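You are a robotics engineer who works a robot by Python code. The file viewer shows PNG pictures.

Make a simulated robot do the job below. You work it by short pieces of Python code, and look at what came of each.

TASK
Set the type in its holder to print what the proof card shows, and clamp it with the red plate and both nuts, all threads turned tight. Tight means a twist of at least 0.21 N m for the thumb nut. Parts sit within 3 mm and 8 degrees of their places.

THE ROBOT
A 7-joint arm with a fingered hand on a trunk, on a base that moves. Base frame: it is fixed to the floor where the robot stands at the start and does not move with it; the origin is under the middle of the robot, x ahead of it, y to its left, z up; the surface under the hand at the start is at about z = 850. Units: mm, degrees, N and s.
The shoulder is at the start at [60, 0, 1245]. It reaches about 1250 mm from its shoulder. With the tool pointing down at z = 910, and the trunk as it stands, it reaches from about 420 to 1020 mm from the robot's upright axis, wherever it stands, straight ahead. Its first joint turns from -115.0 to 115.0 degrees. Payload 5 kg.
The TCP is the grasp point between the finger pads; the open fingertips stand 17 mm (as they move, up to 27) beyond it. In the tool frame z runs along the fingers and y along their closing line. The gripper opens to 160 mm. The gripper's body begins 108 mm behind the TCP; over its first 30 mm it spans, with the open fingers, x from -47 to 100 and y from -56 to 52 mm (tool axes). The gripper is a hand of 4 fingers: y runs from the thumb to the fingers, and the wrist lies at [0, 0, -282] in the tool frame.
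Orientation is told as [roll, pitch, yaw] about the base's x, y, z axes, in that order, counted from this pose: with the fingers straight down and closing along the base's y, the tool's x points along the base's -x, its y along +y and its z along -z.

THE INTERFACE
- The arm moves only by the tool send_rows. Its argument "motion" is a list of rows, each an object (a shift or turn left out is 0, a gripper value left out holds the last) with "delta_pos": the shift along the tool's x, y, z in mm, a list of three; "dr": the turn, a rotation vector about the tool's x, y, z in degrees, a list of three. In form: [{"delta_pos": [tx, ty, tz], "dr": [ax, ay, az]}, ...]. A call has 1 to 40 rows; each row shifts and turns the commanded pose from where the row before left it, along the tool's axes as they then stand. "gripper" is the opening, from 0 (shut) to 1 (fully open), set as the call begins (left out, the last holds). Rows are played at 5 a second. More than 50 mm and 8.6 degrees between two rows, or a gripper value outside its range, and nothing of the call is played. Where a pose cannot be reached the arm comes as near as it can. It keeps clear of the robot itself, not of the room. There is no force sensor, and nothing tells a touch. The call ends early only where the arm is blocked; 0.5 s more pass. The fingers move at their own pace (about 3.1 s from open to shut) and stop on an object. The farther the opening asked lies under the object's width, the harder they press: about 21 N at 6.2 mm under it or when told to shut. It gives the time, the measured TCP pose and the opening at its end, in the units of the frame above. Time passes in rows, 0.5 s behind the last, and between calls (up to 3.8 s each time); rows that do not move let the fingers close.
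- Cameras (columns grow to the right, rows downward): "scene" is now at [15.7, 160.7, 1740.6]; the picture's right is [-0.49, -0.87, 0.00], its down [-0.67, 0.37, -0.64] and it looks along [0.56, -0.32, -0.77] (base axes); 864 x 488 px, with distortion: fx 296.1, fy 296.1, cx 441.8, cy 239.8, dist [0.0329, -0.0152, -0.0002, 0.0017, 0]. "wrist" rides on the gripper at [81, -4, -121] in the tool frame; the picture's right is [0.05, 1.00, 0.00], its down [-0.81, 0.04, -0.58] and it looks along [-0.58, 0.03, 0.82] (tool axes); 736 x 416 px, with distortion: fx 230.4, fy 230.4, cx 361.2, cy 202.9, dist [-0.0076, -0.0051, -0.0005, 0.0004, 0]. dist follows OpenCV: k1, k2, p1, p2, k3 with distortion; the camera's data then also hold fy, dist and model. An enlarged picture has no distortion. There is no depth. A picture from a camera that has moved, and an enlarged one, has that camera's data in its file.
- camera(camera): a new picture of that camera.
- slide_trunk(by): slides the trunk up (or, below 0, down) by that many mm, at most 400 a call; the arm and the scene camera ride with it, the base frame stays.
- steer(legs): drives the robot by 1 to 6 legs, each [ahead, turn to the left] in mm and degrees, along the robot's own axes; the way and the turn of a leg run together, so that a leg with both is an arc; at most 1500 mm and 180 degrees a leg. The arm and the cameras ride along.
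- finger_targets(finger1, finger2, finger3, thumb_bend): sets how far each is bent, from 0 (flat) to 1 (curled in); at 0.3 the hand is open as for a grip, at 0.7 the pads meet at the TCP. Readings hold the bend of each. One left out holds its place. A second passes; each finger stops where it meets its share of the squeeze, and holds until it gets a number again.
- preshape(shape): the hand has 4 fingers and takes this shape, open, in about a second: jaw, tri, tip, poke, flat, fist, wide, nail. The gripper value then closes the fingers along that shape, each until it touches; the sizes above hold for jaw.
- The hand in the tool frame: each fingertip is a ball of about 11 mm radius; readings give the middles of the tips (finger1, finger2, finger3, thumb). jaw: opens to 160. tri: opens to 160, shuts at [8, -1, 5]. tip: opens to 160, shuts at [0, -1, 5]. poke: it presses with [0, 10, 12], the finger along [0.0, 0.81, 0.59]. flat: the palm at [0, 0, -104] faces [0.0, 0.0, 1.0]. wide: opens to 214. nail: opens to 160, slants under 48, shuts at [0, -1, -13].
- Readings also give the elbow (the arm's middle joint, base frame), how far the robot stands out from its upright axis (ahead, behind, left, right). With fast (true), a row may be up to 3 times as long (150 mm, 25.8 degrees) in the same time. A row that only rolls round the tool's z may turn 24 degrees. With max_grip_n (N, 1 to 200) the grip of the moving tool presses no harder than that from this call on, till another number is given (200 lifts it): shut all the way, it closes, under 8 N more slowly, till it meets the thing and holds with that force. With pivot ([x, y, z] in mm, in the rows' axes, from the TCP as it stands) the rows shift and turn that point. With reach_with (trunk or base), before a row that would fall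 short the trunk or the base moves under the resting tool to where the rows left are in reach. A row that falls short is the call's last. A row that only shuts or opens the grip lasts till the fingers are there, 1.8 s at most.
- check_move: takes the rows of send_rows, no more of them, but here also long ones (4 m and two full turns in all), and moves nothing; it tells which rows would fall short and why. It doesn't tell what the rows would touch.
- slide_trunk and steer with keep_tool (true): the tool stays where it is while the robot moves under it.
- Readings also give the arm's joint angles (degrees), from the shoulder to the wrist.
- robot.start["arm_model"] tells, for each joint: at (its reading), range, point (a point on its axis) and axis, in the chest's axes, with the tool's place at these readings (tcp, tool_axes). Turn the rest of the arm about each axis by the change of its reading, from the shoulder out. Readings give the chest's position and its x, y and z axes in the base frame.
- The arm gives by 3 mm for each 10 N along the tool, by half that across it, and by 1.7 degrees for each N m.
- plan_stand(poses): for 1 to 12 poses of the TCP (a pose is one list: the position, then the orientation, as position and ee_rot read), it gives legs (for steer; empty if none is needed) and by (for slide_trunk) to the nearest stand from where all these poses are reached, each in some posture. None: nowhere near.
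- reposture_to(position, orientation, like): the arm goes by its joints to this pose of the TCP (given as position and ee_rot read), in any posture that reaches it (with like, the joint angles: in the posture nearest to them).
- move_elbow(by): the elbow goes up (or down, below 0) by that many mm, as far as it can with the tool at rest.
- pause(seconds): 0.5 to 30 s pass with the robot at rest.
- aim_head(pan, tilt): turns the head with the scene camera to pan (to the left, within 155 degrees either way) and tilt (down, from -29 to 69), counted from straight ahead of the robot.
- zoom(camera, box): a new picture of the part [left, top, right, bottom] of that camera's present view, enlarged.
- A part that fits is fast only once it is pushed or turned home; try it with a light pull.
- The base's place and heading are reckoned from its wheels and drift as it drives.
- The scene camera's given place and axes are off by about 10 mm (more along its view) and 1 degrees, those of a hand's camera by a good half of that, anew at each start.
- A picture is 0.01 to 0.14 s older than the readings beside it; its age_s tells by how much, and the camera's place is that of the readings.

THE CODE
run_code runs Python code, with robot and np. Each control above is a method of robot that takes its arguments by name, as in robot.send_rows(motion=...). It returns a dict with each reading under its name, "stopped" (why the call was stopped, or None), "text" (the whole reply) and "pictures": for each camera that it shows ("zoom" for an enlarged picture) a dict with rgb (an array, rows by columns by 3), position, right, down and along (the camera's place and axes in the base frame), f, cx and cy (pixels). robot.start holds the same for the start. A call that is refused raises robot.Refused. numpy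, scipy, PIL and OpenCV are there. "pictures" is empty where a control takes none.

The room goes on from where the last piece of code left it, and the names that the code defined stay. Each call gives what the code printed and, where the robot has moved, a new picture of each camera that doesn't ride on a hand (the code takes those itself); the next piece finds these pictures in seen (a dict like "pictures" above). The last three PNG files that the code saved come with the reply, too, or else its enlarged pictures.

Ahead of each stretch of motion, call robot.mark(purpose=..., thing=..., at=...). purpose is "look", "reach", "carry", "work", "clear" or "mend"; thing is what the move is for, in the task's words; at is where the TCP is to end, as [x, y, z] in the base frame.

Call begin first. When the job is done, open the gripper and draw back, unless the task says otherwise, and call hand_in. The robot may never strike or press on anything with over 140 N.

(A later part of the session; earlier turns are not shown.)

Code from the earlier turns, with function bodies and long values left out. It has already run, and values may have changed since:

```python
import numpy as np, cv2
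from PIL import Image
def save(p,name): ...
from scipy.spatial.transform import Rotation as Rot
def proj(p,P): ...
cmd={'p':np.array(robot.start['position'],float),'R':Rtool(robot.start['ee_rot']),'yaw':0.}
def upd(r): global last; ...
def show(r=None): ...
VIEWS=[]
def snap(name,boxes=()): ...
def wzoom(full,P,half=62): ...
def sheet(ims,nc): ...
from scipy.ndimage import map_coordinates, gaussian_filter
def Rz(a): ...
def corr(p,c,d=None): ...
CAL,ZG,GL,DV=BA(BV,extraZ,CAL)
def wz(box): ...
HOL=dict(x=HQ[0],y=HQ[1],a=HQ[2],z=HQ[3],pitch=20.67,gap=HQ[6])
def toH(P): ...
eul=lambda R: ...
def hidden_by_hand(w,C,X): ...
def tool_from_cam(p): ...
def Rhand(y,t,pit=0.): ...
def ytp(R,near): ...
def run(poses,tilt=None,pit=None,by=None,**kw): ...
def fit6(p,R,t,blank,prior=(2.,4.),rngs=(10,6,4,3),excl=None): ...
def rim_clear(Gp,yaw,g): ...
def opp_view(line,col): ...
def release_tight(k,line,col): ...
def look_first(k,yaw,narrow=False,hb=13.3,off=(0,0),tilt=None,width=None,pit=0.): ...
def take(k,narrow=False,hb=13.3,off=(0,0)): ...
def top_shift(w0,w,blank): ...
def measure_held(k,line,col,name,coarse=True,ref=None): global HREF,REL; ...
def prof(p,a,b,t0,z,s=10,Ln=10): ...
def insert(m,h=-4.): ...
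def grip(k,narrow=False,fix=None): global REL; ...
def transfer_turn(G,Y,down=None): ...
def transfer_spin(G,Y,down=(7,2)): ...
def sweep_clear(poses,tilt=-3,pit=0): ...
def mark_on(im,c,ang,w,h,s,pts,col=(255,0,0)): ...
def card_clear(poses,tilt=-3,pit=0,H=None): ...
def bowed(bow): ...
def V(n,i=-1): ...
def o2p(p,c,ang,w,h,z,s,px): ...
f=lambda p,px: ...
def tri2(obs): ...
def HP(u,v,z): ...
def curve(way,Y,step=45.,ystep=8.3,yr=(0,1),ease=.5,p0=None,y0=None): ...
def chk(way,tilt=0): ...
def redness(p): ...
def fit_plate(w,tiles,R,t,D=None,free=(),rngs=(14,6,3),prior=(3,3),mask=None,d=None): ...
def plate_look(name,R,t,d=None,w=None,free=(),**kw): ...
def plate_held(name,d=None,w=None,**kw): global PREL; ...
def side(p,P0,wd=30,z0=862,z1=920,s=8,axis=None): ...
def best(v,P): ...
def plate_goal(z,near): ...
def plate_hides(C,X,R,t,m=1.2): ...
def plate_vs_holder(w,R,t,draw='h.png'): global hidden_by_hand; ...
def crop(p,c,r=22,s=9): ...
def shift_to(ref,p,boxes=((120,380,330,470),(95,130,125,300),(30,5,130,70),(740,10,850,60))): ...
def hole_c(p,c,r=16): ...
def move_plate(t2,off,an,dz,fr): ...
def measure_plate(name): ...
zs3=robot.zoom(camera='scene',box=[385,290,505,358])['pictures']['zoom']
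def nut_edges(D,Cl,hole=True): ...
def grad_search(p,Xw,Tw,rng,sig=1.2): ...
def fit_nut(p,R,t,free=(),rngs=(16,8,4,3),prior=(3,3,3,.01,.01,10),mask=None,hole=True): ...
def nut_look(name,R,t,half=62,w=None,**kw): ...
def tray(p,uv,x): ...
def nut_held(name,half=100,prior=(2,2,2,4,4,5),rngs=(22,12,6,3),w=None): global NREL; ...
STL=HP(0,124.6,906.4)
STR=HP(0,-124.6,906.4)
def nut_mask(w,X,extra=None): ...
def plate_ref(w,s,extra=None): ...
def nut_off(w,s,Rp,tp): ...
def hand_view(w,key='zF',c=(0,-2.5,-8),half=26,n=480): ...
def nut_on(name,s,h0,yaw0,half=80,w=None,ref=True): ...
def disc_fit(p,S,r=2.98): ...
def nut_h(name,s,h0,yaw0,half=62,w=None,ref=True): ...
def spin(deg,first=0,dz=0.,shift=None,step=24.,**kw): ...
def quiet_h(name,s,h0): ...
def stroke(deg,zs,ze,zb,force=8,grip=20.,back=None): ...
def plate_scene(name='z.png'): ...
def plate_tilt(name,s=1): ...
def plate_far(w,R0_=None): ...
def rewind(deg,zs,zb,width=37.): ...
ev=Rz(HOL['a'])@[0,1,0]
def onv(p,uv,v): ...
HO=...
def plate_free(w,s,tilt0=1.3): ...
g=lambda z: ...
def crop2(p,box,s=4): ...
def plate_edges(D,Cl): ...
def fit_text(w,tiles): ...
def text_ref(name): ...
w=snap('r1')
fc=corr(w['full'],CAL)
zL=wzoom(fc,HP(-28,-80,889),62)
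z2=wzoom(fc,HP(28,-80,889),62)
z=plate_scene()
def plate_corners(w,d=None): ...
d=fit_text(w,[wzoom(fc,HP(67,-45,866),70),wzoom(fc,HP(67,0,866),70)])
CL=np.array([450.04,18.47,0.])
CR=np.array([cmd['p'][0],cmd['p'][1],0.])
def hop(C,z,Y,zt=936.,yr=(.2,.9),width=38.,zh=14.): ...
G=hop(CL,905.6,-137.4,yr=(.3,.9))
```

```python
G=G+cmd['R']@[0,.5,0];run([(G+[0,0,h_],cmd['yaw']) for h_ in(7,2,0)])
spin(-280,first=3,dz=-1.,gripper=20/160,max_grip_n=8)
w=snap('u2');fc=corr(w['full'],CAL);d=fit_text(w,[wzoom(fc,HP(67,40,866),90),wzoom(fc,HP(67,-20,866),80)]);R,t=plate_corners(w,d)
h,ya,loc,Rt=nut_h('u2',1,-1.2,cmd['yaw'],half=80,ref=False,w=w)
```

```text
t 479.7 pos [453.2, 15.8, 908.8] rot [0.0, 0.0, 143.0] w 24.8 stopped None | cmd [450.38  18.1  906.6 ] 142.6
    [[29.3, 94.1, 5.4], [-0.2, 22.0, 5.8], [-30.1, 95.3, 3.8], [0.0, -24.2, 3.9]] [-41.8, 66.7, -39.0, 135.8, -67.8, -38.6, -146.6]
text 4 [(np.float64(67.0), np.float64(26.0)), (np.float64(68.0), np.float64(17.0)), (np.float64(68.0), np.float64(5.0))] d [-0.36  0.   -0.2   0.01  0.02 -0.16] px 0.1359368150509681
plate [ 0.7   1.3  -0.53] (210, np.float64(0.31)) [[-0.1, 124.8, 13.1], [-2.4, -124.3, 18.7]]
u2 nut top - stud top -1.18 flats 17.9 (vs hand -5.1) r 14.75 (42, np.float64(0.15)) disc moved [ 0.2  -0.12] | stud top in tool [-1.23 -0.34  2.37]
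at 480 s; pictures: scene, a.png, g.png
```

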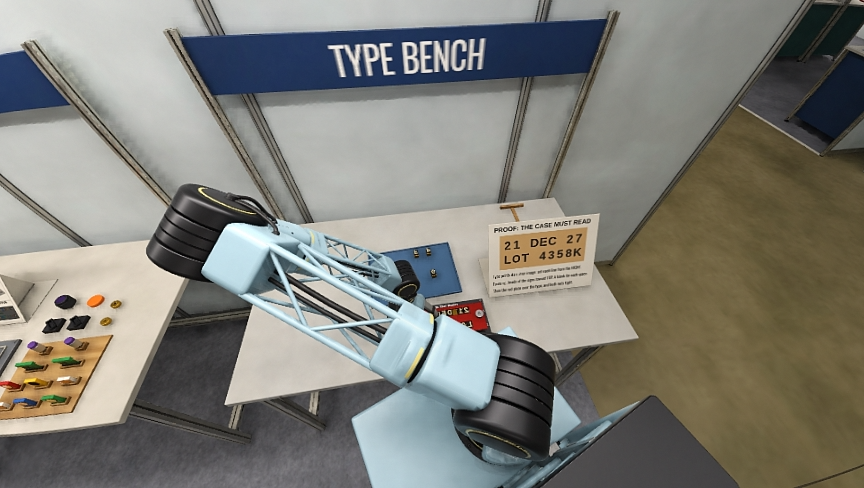

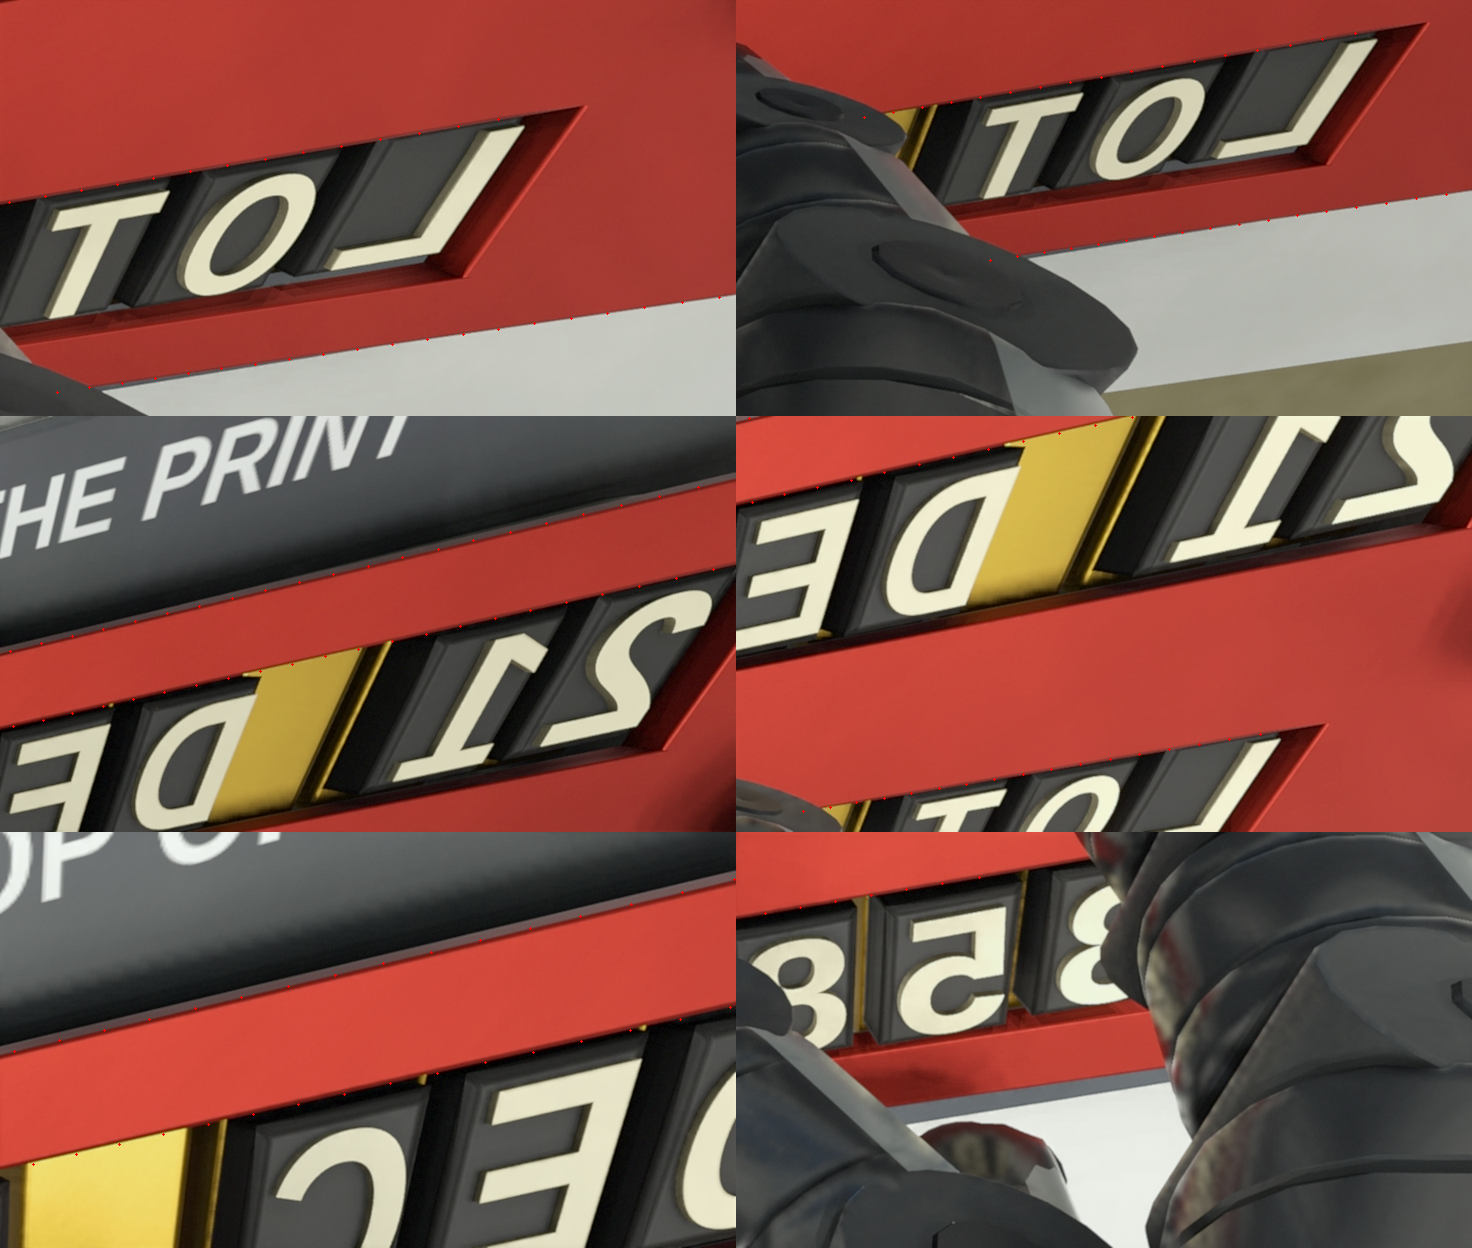

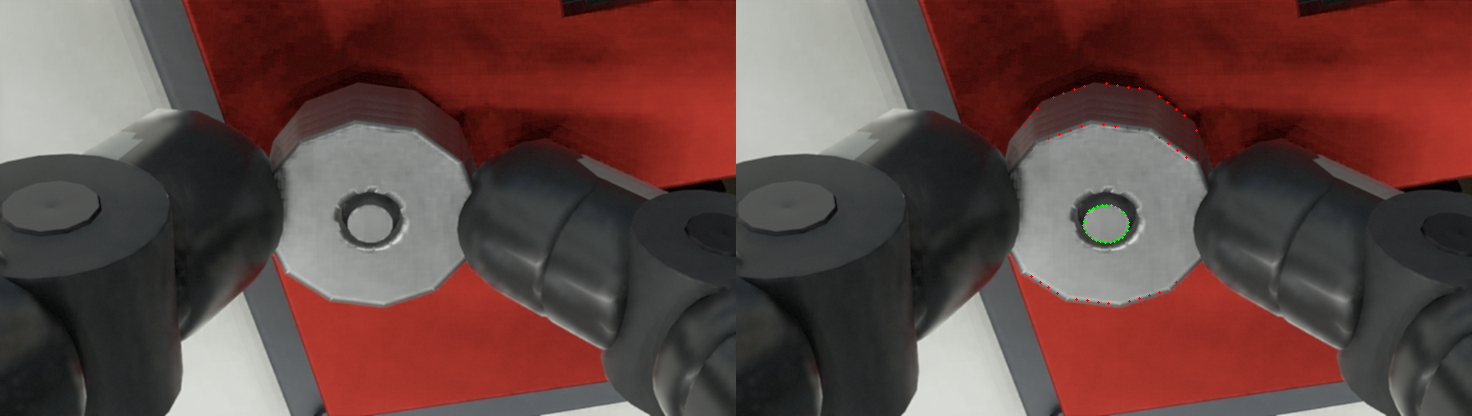

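```python
spin(270,dz=.9)
robot.mark(purpose="mend",thing="red plate",at=(CR+[0,0,906]).tolist())
eu=Rz(HOL['a'])@[1,0,0]
G=hop(CR-eu*1.8+[0,.6,0],909.,-106.,zt=938.,yr=(.1,.7),width=42.,zh=10.)
w=snap('r2');fc=corr(w['full'],CAL);w['zF']=wz([258,110,458,223]);zL=wzoom(fc,HP(0,-80,889),100)
Image.fromarray(sheet([w['full']['rgb'],g(w['zF']),g(zL)],2)).save('b.png');print(last['fingertips'])
```

```text
t 482.8 pos [451.5, 16.4, 907.7] rot [0.1, -0.4, -127.5] w 24.8 stopped None | cmd [450.38  18.1  905.7 ] -127.4
    [[29.3, 94.1, 5.4], [-0.2, 22.0, 5.8], [-30.1, 95.3, 3.8], [0.0, -24.2, 3.9]] [2.1, 54.5, 4.7, 135.7, 22.8, -10.8, 15.7]
9 (38.2, [-30, 125, -14.5], array([ 472., -277.,  934.]), -106)
t 486.7 pos [364.6, -215.9, 920.6] rot [0.2, -0.2, -106.1] w 42.7 stopped None | cmd [ 360.47 -213.64  919.  ] -106.0
[[29.8, 119.2, -9.2], [-0.4, 30.8, 6.1], [-30.8, 124.9, -15.0], [-0.7, -33.5, 4.4]]
at 487 s; pictures: scene, b.png
```

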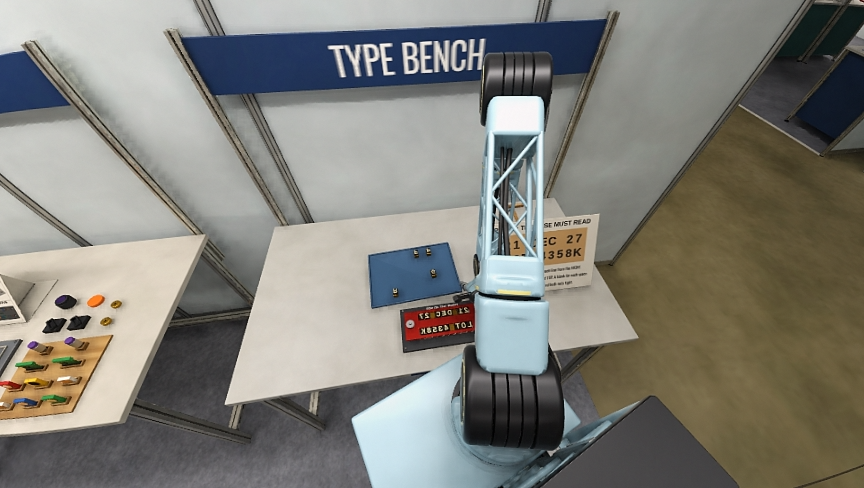

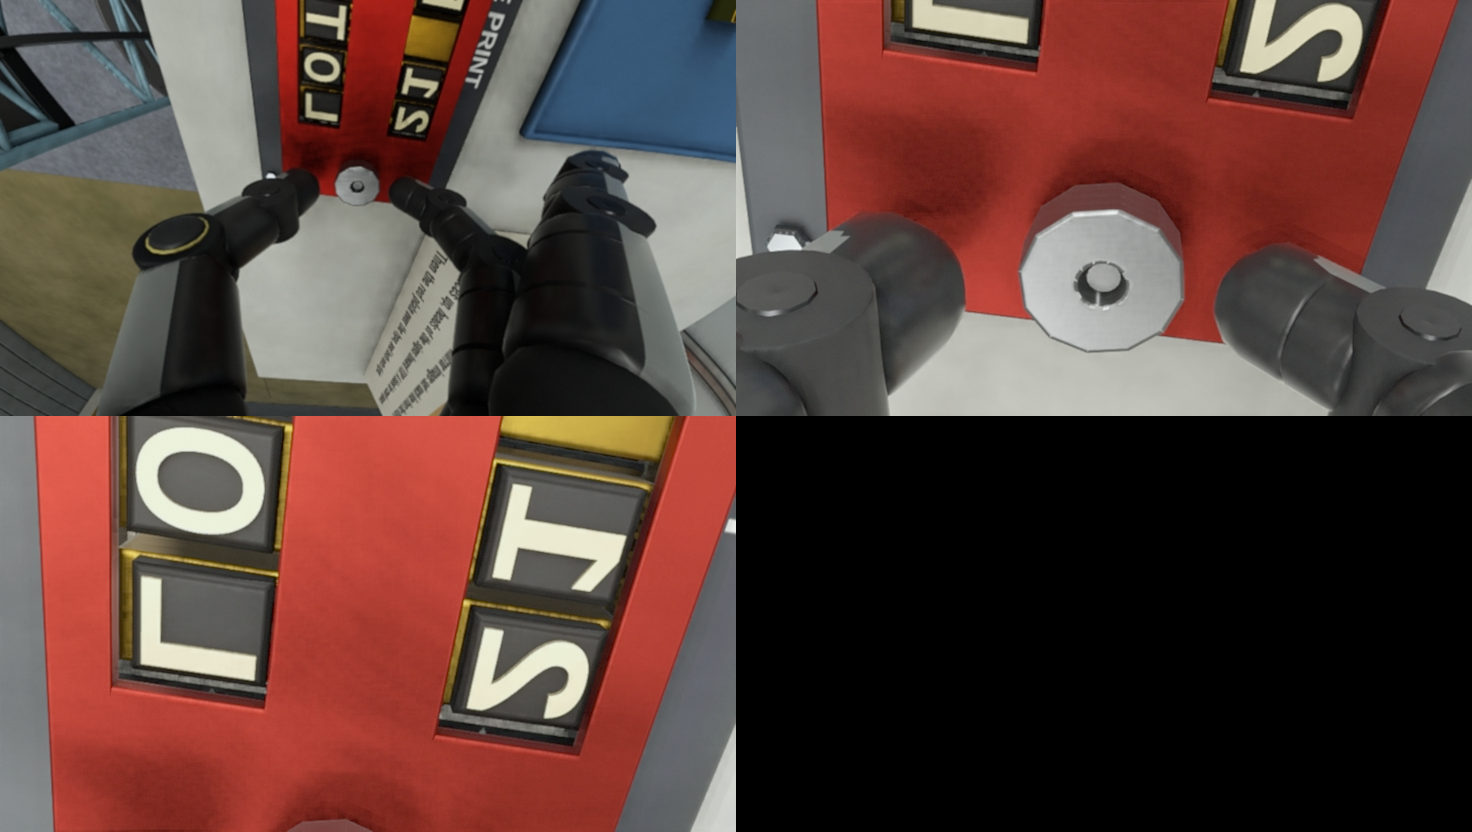

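```python
P=np.r_[cmd['p'][:2],0];Y=cmd['yaw'];ez=np.array([0,0,1.])
run([(P+ez*z_+eu*u_,Y) for z_,u_ in((913,0),(909,0),(907.5,0),(907,.2),(906.6,1.),(906.2,1.8),(905.8,2.6))]);show();print(last['fingertips'])
w=snap('r3');fc=corr(w['full'],CAL);w['zF']=wz([258,120,458,233]);zL=wzoom(fc,HP(0,-80,889),100)
R,t=plate_corners(w);Image.fromarray(np.hstack([g(w['zF']),g(zL)])).save('a.png');z=plate_scene()
```

```text
t 488.4 pos [366.1, -215.0, 907.7] rot [0.2, -0.2, -106.0] w 42.7 stopped None | cmd [ 362.9  -214.55  905.8 ] -106.0
[[29.8, 119.2, -9.2], [-0.3, 32.8, 7.4], [-30.8, 124.9, -15.0], [-0.7, -33.5, 4.4]]
plate [-0.08  0.1  -0.18] (77, np.float64(0.15)) [[1.2, 125.1, 14.2], [0.4, -124.1, 14.7]]
at 488 s; pictures: scene, a.png, z.png
```

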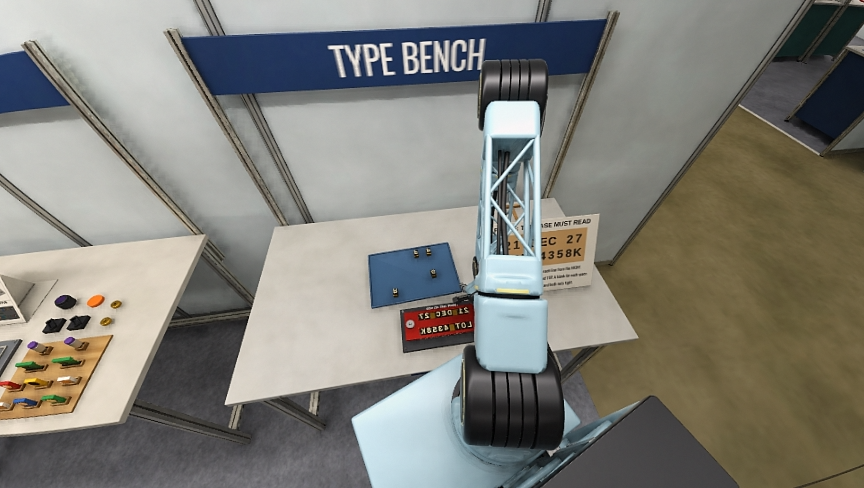

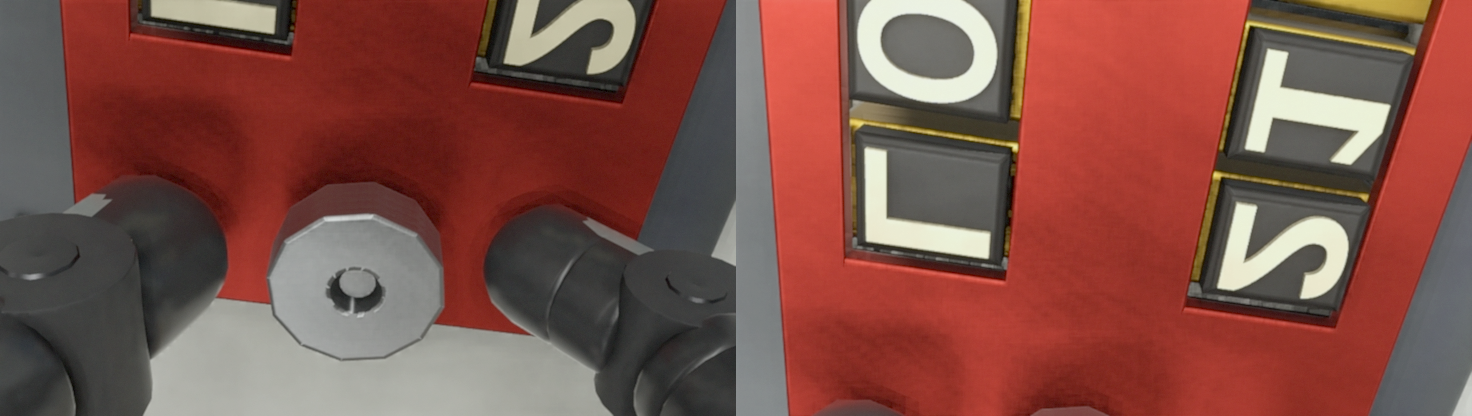

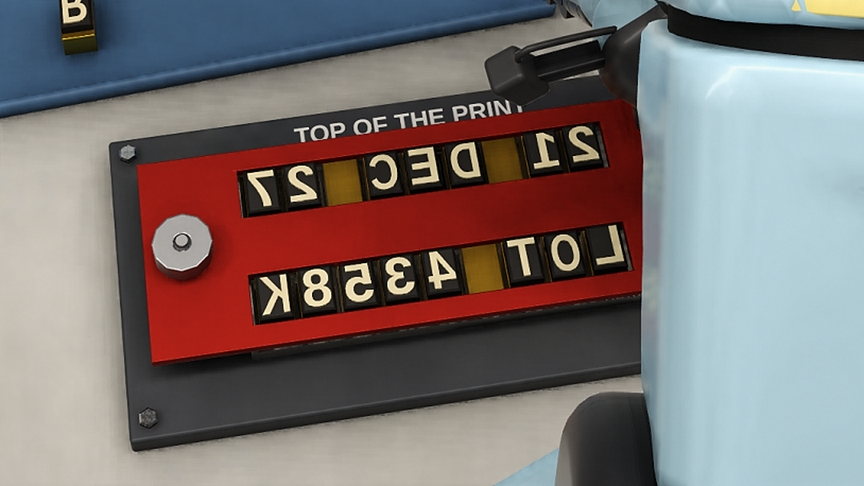

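```python
def nut_m(name,s,h0,w=None):
    """height of the nut from the stud's disc and the nut's outline; no plate needed"""
    w=w or snap(name);fc=corr(w['full'],CAL);S=(STL if s>0 else STR);w['zF']=wzoom(fc,S+[0,0,h0-3],70);p=corr(w['zF'],CAL);Rt,pt=tool_from_cam(p);best=None;hy=ytp(Rt,0)[0]
    for dx in(-2,0,2):
        for dy in(-10,0,10):
            r=fit_nut(p,Rz(hy+dy),S+[0,0,h0]+Rt@[dx,0,0],free=[0],prior=(2,2,.002,.002,.002,10),mask=lambda X:~hidden_by_hand(w,p['position'],X),rngs=(16,8,4),hole=False);sc_=(r[3][1]+.1)/max(r[3][0],1)**2
            if best is None or sc_<best[0]: best=(sc_,r)
    R,t,DD,e,im=best[1];a=np.radians(np.arange(0,360,10));X=np.c_[np.cos(a),np.sin(a),0*a];G_=p['_g'];hs=np.arange(h0-2.5,h0+2.5,.05);sc=[]
    f=lambda P:map_coordinates(G_,proj(p,P)[:,::-1].T,order=1)
    for hh in hs: sc.append(max(abs(f(t-[0,0,hh]+Rt@[0,oy,0]+X*2.7)-f(t-[0,0,hh]+Rt@[0,oy,0]+X*3.25)).mean() for oy in(-.3,0,.3)))
    h=hs[int(np.argmax(sc))]
    for u in proj(p,t-[0,0,h]+X*3): cv2.circle(im,(int(round(u[0])),int(round(u[1]))),1,(0,255,0),-1)
    w['im']=im;Image.fromarray(im).save('g.png');ya=(eul(R)[2]-hy+15)%30-15
    print(name,'h %.2f'%h,'flats %.1f (vs hand %.1f)'%(eul(R)[2]%30,ya),e,'nut top in tool',Rt.T@(t-pt));return h,ya,Rt.T@(t-pt)
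h,ya,loc=nut_m('r3',-1,2.4,w=V('r3'))
CR=cmd['p']+cmd['R']@[0,loc[1]+.7,0];print(CR)
robot.mark(purpose="work",thing="nut",at=np.r_[CR[:2],905.5].tolist())
run([(np.r_[CR[:2],908.],cmd['yaw'])],gripper=37/160) if np.linalg.norm((CR-cmd['p'])[:2])>1 else None
back_=240+ya if ya<=6 else 210+ya
rewind(-back_,906.8,908.)
spin(cmd['yaw']+110,first=2,dz=1.2,gripper=20/160,max_grip_n=8)
h,ya,loc=nut_m('r4',-1,1.8)
```

```text
r3 h 3.20 flats 21.2 (vs hand 7.2) (68, np.float64(0.4)) nut top in tool [-3.34 -0.51 -1.38]
[ 363.08 -214.6   905.8 ]
t 491.5 pos [364.7, -216.5, 909.1] rot [0.1, -0.1, 111.5] w 36.5 stopped None | cmd [ 362.9  -214.55  906.8 ] 111.15
t 495.1 pos [365.3, -216.1, 908.3] rot [0.2, -0.1, -110.4] w 26.6 stopped None | cmd [ 362.9  -214.55  905.6 ] -110.0
    [[29.6, 94.9, 3.8], [0.4, 22.0, 6.4], [-30.2, 94.4, 3.8], [0.2, -23.6, 3.4]] [33.0, 54.8, -2.2, 138.0, -7.7, -13.1, -6.4]
r4 h 2.45 flats 0.1 (vs hand -9.5) (39, np.float64(0.13)) nut top in tool [-2.4  -0.76 -0.94]
at 495 s; pictures: scene, g.png
```

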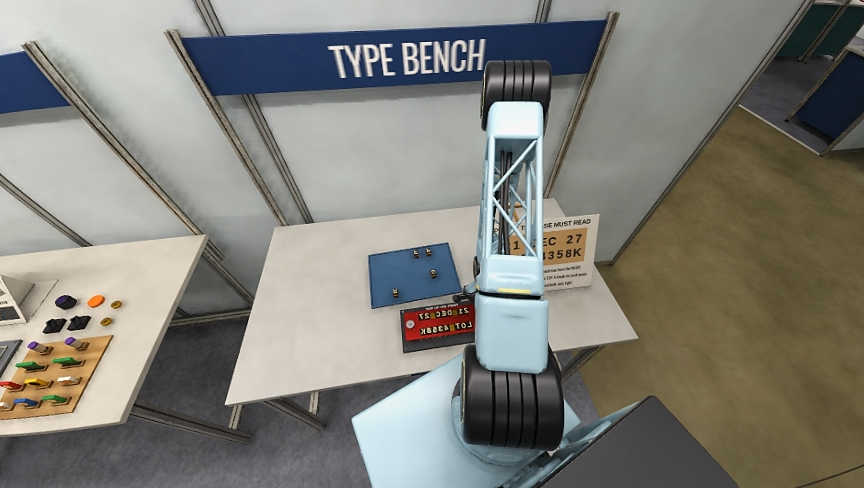

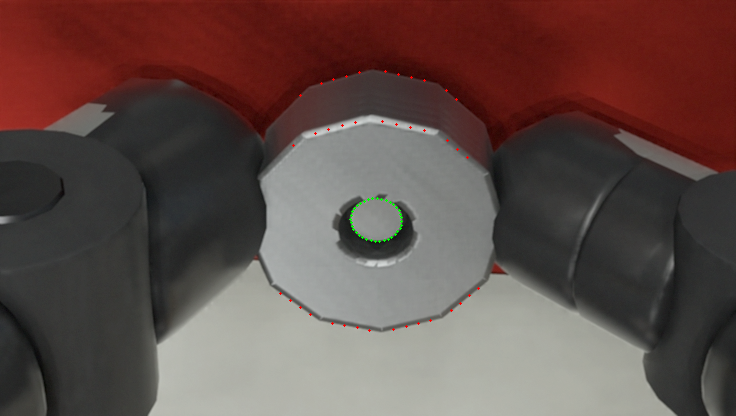

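```python
def rstroke(ya,zs,ze,shift=None,force=8,end=-110.,name=None,h0=0):
    back_=(128-cmd['yaw']-ya)//30*30+ya
    z=cmd['p'][2];n=int(np.ceil(back_/24));zb=907.6;zz=np.interp(np.arange(n+1),[0,2,n-3,n],[z,zb,zb,zs]);s0=[0,0,0] if shift is None else (cmd['R'].T@shift).tolist()
    rows=[{"delta_pos":[0,0,0],"dr":[0,0,0]}]+([] if shift is None else [{"delta_pos":s0,"dr":[0,0,0]}])+[{"delta_pos":[0,0,float(zz[i]-zz[i+1])],"dr":[0,0,-back_/n]} for i in range(n)]
    t=robot.check_move(motion=rows)['text'];assert t.startswith('every row'),t
    r=robot.send_rows(motion=rows,gripper=37/160);Y=cmd['yaw']+back_;cmd.update(p=np.r_[(cmd['p']+(0 if shift is None else shift))[:2],zs],yaw=Y,R=Rhand(Y,0,0));upd(r);show();assert not r['stopped']
    spin(cmd['yaw']-end,first=2,dz=zs-ze,gripper=20/160,max_grip_n=force)
    return nut_m(name,-1,h0)
h,ya,loc=rstroke(ya,906.4,905.6,shift=-ev*1.4,name='r5',h0=1.6);a0=VIEWS[-1]['im']
h,ya,loc=rstroke(ya,906.,905.2,name='r6',h0=.8);Image.fromarray(np.hstack([a0,VIEWS[-1]['im']])).save('g.png')
```

```text
t 498.9 pos [364.0, -217.3, 909.4] rot [0.3, 0.1, 120.8] w 37.4 stopped None | cmd [ 362.41 -215.86  906.4 ] 120.48
t 502.9 pos [365.5, -217.7, 908.1] rot [0.4, -0.1, -110.8] w 25.2 stopped None | cmd [ 362.41 -215.86  905.6 ] -110.0
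    [[29.8, 101.2, 3.0], [-0.6, 21.9, 5.2], [-30.2, 94.8, 4.4], [0.1, -24.7, 4.3]] [33.0, 54.6, -2.4, 138.1, -8.0, -13.3, -5.9]
r5 h 1.75 flats 13.2 (vs hand 3.8) (43, np.float64(0.22)) nut top in tool [-1.18 -1.11  0.24]
t 506.3 pos [363.6, -218.1, 907.1] rot [-0.3, 0.1, 104.2] w 37.9 stopped None | cmd [ 362.41 -215.86  906.  ] 103.8
t 509.9 pos [364.8, -218.4, 907.0] rot [0.1, -0.2, -110.1] w 25.2 stopped None | cmd [ 362.41 -215.86  905.2 ] -110.0
    [[29.5, 94.3, 3.9], [-0.1, 21.6, 5.5], [-30.2, 94.6, 4.8], [0.1, -24.5, 4.0]] [32.6, 55.0, -2.7, 137.8, -9.0, -13.0, -5.3]
r6 h 1.05 flats 9.0 (vs hand -0.9) (40, np.float64(0.26)) nut top in tool [-0.73 -0.66 -0.42]
at 510 s; pictures: scene, g.png
```

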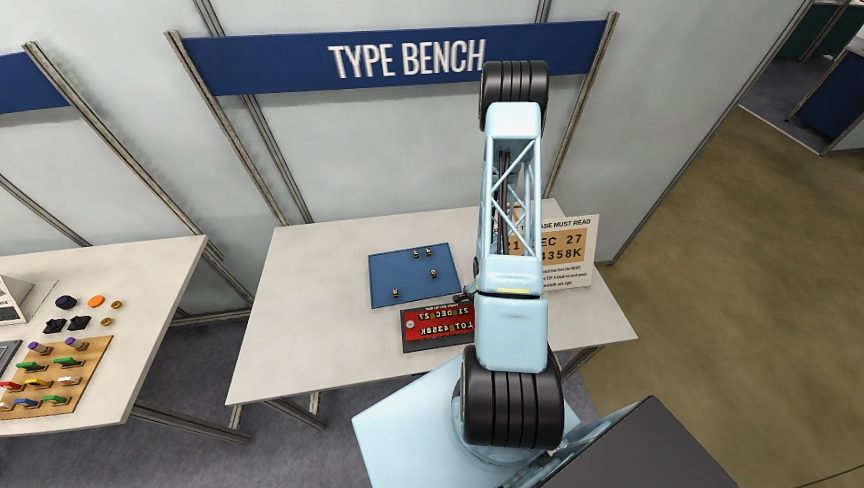

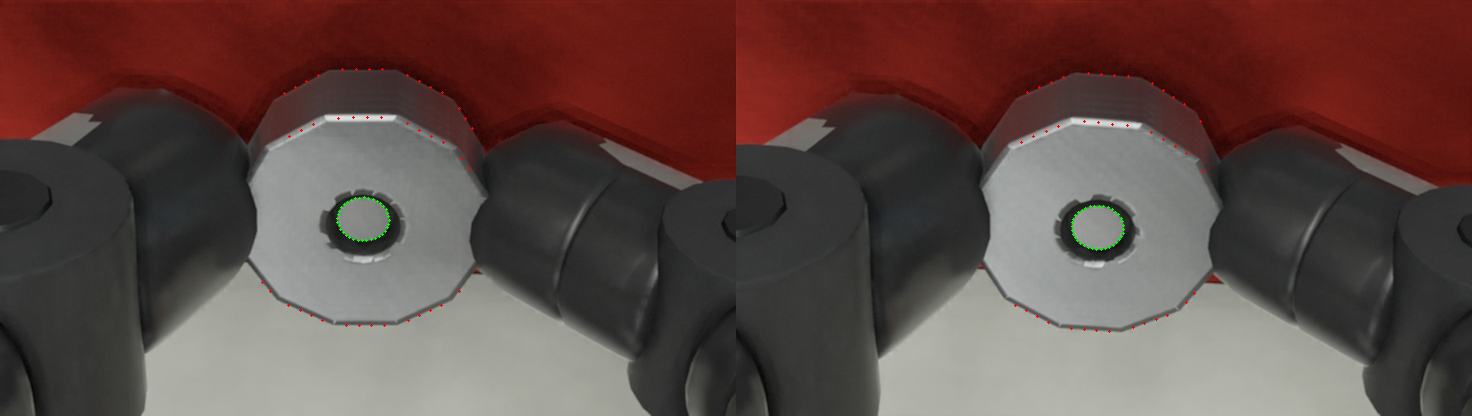

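```python
def nut_m_old(v,s,h0):
    keep=v['zF'];import types
    global wzoom
    _w=wzoom;wzoom=lambda *a,**k:keep
    try: return nut_m(v['name'],s,h0,w=v)
    finally: wzoom=_w
for n,h0 in(('n2',2.7),('n5',-.5),('n6',-2),('t6',-2.2),('u2',-1.2),('n7',-3.6)): nut_m_old(V(n),1,h0)
ims=[]
for i,(zs_0,ze_0,h0) in enumerate(((905.6,904.9,.2),(905.3,904.6,-.6),(905.,904.3,-1.4))):
    h,ya,loc=rstroke(ya if ya<0 else ya-0,zs_0,ze_0,name='r%d'%(7+i),h0=h0);ims.append(VIEWS[-1]['im'][:,130:600])
    assert abs(h-h0)<.7
Image.fromarray(np.hstack(ims)).save('g.png');z=plate_scene()
```

```text
n2 h 2.75 flats 12.9 (vs hand 0.2) (66, np.float64(0.31)) nut top in tool [ 0.25 -0.35 -2.07]
n5 h -0.65 flats 11.6 (vs hand -0.4) (44, np.float64(0.66)) nut top in tool [-0.27 -0.9  -0.37]
n6 h -2.05 flats 12.0 (vs hand -0.1) (44, np.float64(0.64)) nut top in tool [-1.07 -1.02  2.64]
t6 h -2.15 flats 12.5 (vs hand -10.9) (43, np.float64(0.2)) nut top in tool [-1.17 -0.65  5.02]
u2 h -1.20 flats 17.9 (vs hand -5.0) (42, np.float64(0.18)) nut top in tool [-1.24 -0.33  3.57]
n7 h -3.65 flats 12.8 (vs hand 0.7) (46, np.float64(0.5)) nut top in tool [-0.73 -1.03  3.17]
t 513.3 pos [364.9, -218.1, 907.5] rot [0.2, 0.0, 99.4] w 37.3 stopped None | cmd [ 362.41 -215.86  905.6 ] 99.11
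t 516.7 pos [364.9, -219.3, 906.2] rot [0.1, -0.3, -110.4] w 25.2 stopped None | cmd [ 362.41 -215.86  904.9 ] -110.0
    [[30.3, 93.8, 3.2], [-0.6, 21.7, 5.4], [-30.3, 107.3, -0.7], [0.4, -24.6, 3.7]] [32.2, 55.0, -3.0, 137.9, -9.3, -13.2, -4.4]
r7 h 0.35 flats 28.4 (vs hand -11.2) (44, np.float64(0.17)) nut top in tool [-1.27 -0.71 -0.21]
t 520.4 pos [363.9, -217.8, 907.3] rot [0.2, 0.0, 119.2] w 36.0 stopped None | cmd [ 362.41 -215.86  905.3 ] 118.8
t 524.0 pos [365.0, -217.1, 906.9] rot [0.2, -0.3, -110.4] w 23.8 stopped None | cmd [ 362.41 -215.86  904.6 ] -110.0
    [[30.5, 108.0, -1.4], [0.4, 22.4, 5.4], [-30.0, 94.6, 5.6], [-0.4, -23.5, 3.5]] [32.2, 55.2, -3.1, 137.9, -9.5, -13.4, -4.3]
r8 h -0.45 flats 13.8 (vs hand 4.3) (39, np.float64(0.29)) nut top in tool [-1.51 -0.62  1.19]
t 527.4 pos [364.7, -217.6, 906.8] rot [0.2, 0.0, 104.6] w 36.7 stopped None | cmd [ 362.41 -215.86  905.  ] 104.3
t 530.8 pos [356.0, -241.9, 905.2] rot [0.4, -2.2, -108.6] w 18.6 stopped None | cmd [ 362.41 -215.86  904.3 ] -110.0
    [[30.8, 117.0, -8.7], [-0.3, 18.4, 5.7], [-30.1, 118.4, -9.0], [-0.1, -23.2, 5.5]] [30.5, 55.1, -6.1, 137.5, -11.2, -13.8, -4.6]
r9 h -2.50 flats 6.0 (vs hand -5.3) (66, np.float64(0.46)) nut top in tool [23.29 -1.7   0.74]
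Traceback (most recent call last):
  File "code194", line 11, in <module>
    assert abs(h-h0)<.7
           ^^^^^^^^^^^^
AssertionError
at 531 s; pictures: scene, g.png
```

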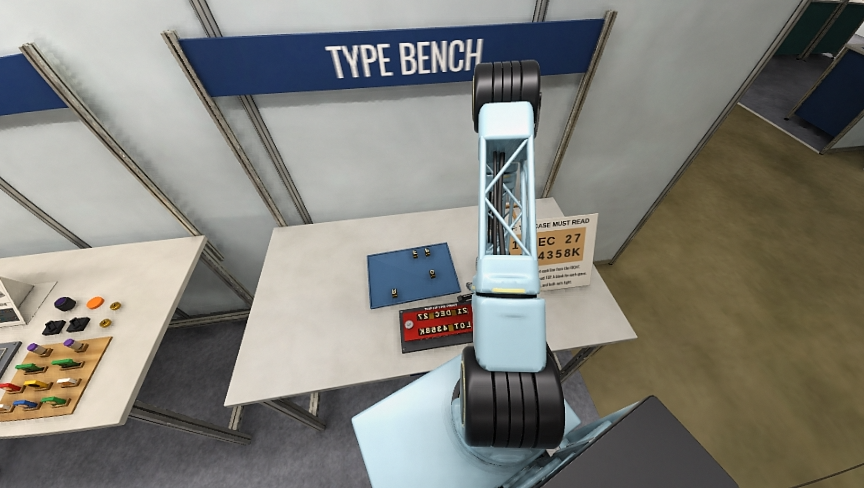

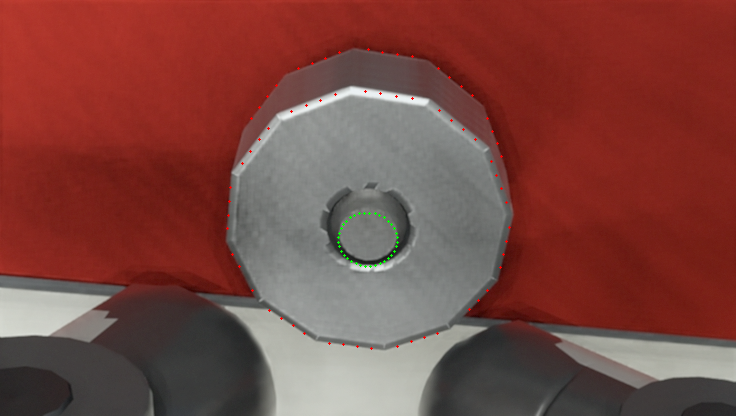

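```python
print(last['text']);v=VIEWS[-1]
w=snap('x1');fc=corr(w['full'],CAL);Rt,pt=tool_from_cam(fc);print('now',pt,toH(pt),ytp(Rt,-110),'then',tool_from_cam(corr(v['full'],CAL))[1])
Image.fromarray(np.hstack([v['full']['rgb'],w['full']['rgb']])).save('a.png')
z=robot.zoom(camera='scene',box=[385,215,625,350])['pictures']['zoom'];save(z,'z.png')
```

```text
clock: 530.8
position: [356.0, -241.9, 905.2]
ee_rot: [0.4, -2.2, -108.6]
grip_width: 18.6
shape: tip
bend: [0.08, 0.67, 0.08, 0.65]
fingertips: [[30.8, 117.0, -8.7], [-0.3, 18.4, 5.7], [-30.1, 118.4, -9.0], [-0.1, -23.2, 5.5]]
joint angles: [30.5, 55.1, -6.1, 137.5, -11.2, -13.8, -4.6]
elbow: [430.8, -226.2, 1645.8]
joints allow a turn about the tool's z of: [290.0, -260.0]
trunk travel left (down, up): [-750.0, 240.0]
robot x, y, heading: [-0.0, 3.9, -0.2]
stands out: [520.0, 310.0, 350.0, 350.0]
chest position: [-2.6, -5.2, 1395.5]
chest axes: [[1.0, -0.0027, 0.001], [0.0027, 1.0, 0.0036], [-0.001, -0.0036, 1.0]]
head pan, tilt: [-29.3, 49.9]
now [ 358.8  -241.68  906.75] [[   2.41 -148.55   33.21]] (np.float64(-108.64169296285877), np.float64(-0.36757124290658505), np.float64(-2.267660860553719)) then [ 358.8  -241.68  906.75]
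at 531 s; pictures: a.png, z.png
```

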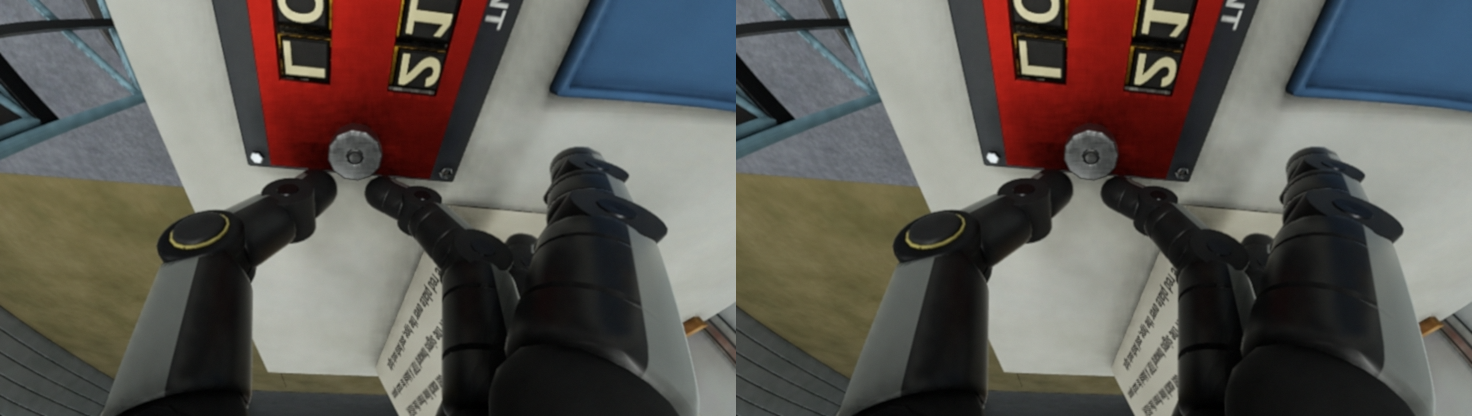

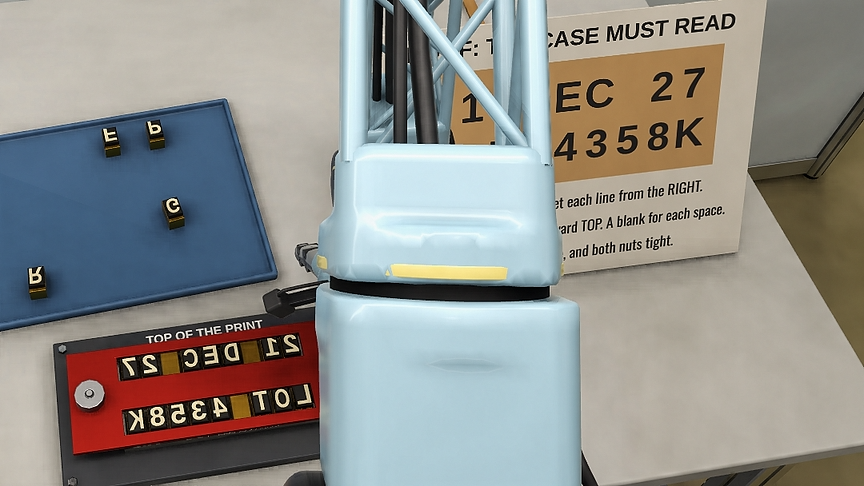

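```python
Pn=cmd['p']+[-7.3,-22.8,0];Y=cmd['yaw']
robot.mark(purpose="mend",thing="nut",at=(Pn+[0,0,26]).tolist())
run([(cmd['p']+(Pn-cmd['p'])*.6,Y+.8),(Pn,Y+1.4)]);show();print(last['fingertips'],last['chest position'],last['robot x, y, heading'])
w=snap('x2');Rt,pt=tool_from_cam(corr(w['full'],CAL));print(toH(pt),ytp(Rt,-110));w['zF']=wz([258,110,458,223]);Image.fromarray(np.hstack([w['full']['rgb'],g(w['zF'])])).save('a.png')
```

```text
t 531.9 pos [357.2, -241.6, 905.4] rot [0.3, -0.5, -108.7] w 20.1 stopped None | cmd [ 355.11 -238.66  904.3 ] -108.6
[[29.4, 124.2, -15.0], [0.2, 20.5, 5.8], [-30.4, 124.1, -14.6], [0.9, -21.4, 3.8]] [-0.7, -1.0, 1396.0] [0.5, 3.9, 0.1]
[[   1.69 -150.36   33.62]] (np.float64(-108.69403518500093), np.float64(-0.27471752393659826), np.float64(-0.5467098825713105))
at 532 s; pictures: scene, a.png
```

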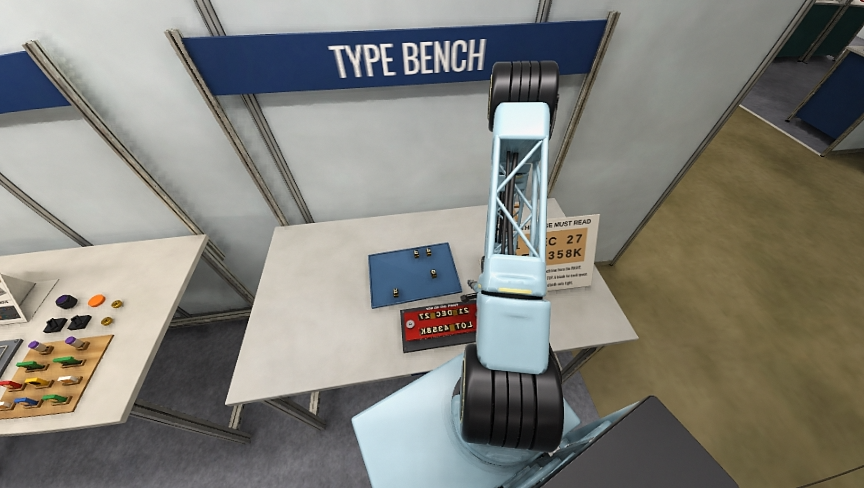

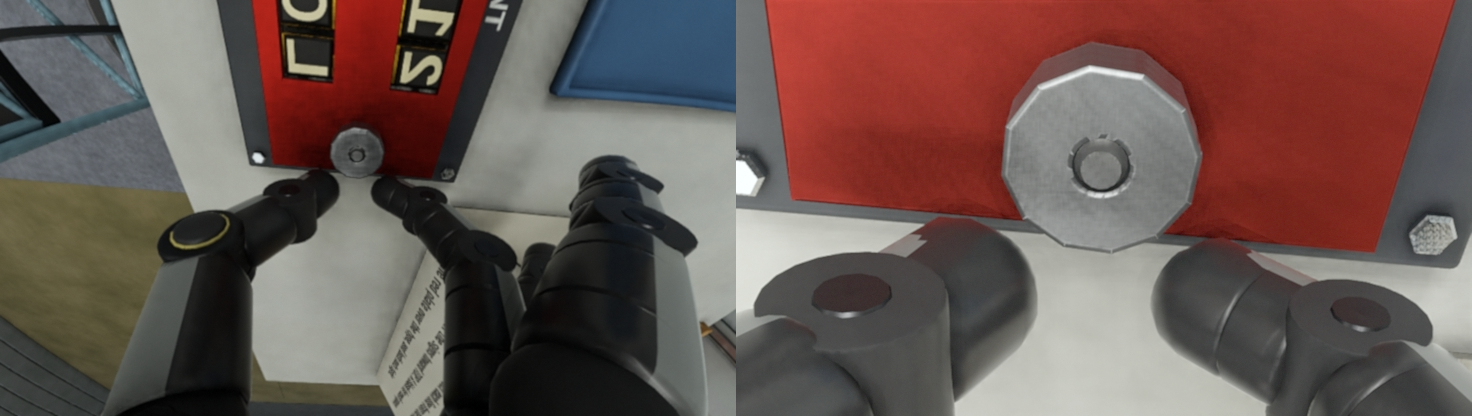

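```python
CR=np.array([362.41,-215.86,0.]);p0=cmd['p'].copy();Y=cmd['yaw']
run([(p0+[0,0,6],Y+1),(p0+[0,0,16],Y+7),(np.r_[p0[:2]*.7+CR[:2]*.3,927],Y+15),(np.r_[p0[:2]*.25+CR[:2]*.75,929],Y+23),(np.r_[CR[:2],928],Y+31)],gripper=38/160);show()
h,ya,loc=nut_m('x3',-1,-1.2);w=VIEWS[-1];R,t=plate_corners(w);z=plate_scene()
```

```text
t 533.5 pos [363.5, -217.9, 929.4] rot [0.1, -0.1, -77.5] w 38.4 stopped None | cmd [ 362.41 -215.86  928.  ] -77.6
x3 h -1.10 flats 5.7 (vs hand -6.7) (68, np.float64(0.39)) nut top in tool [-0.81  0.06 24.08]
plate [ 0.04 -0.02 -0.4 ] (133, np.float64(0.21)) [[-0.5, 125.6, 15.8], [-2.3, -123.6, 15.7]]
at 533 s; pictures: scene, g.png, a.png, z.png
```

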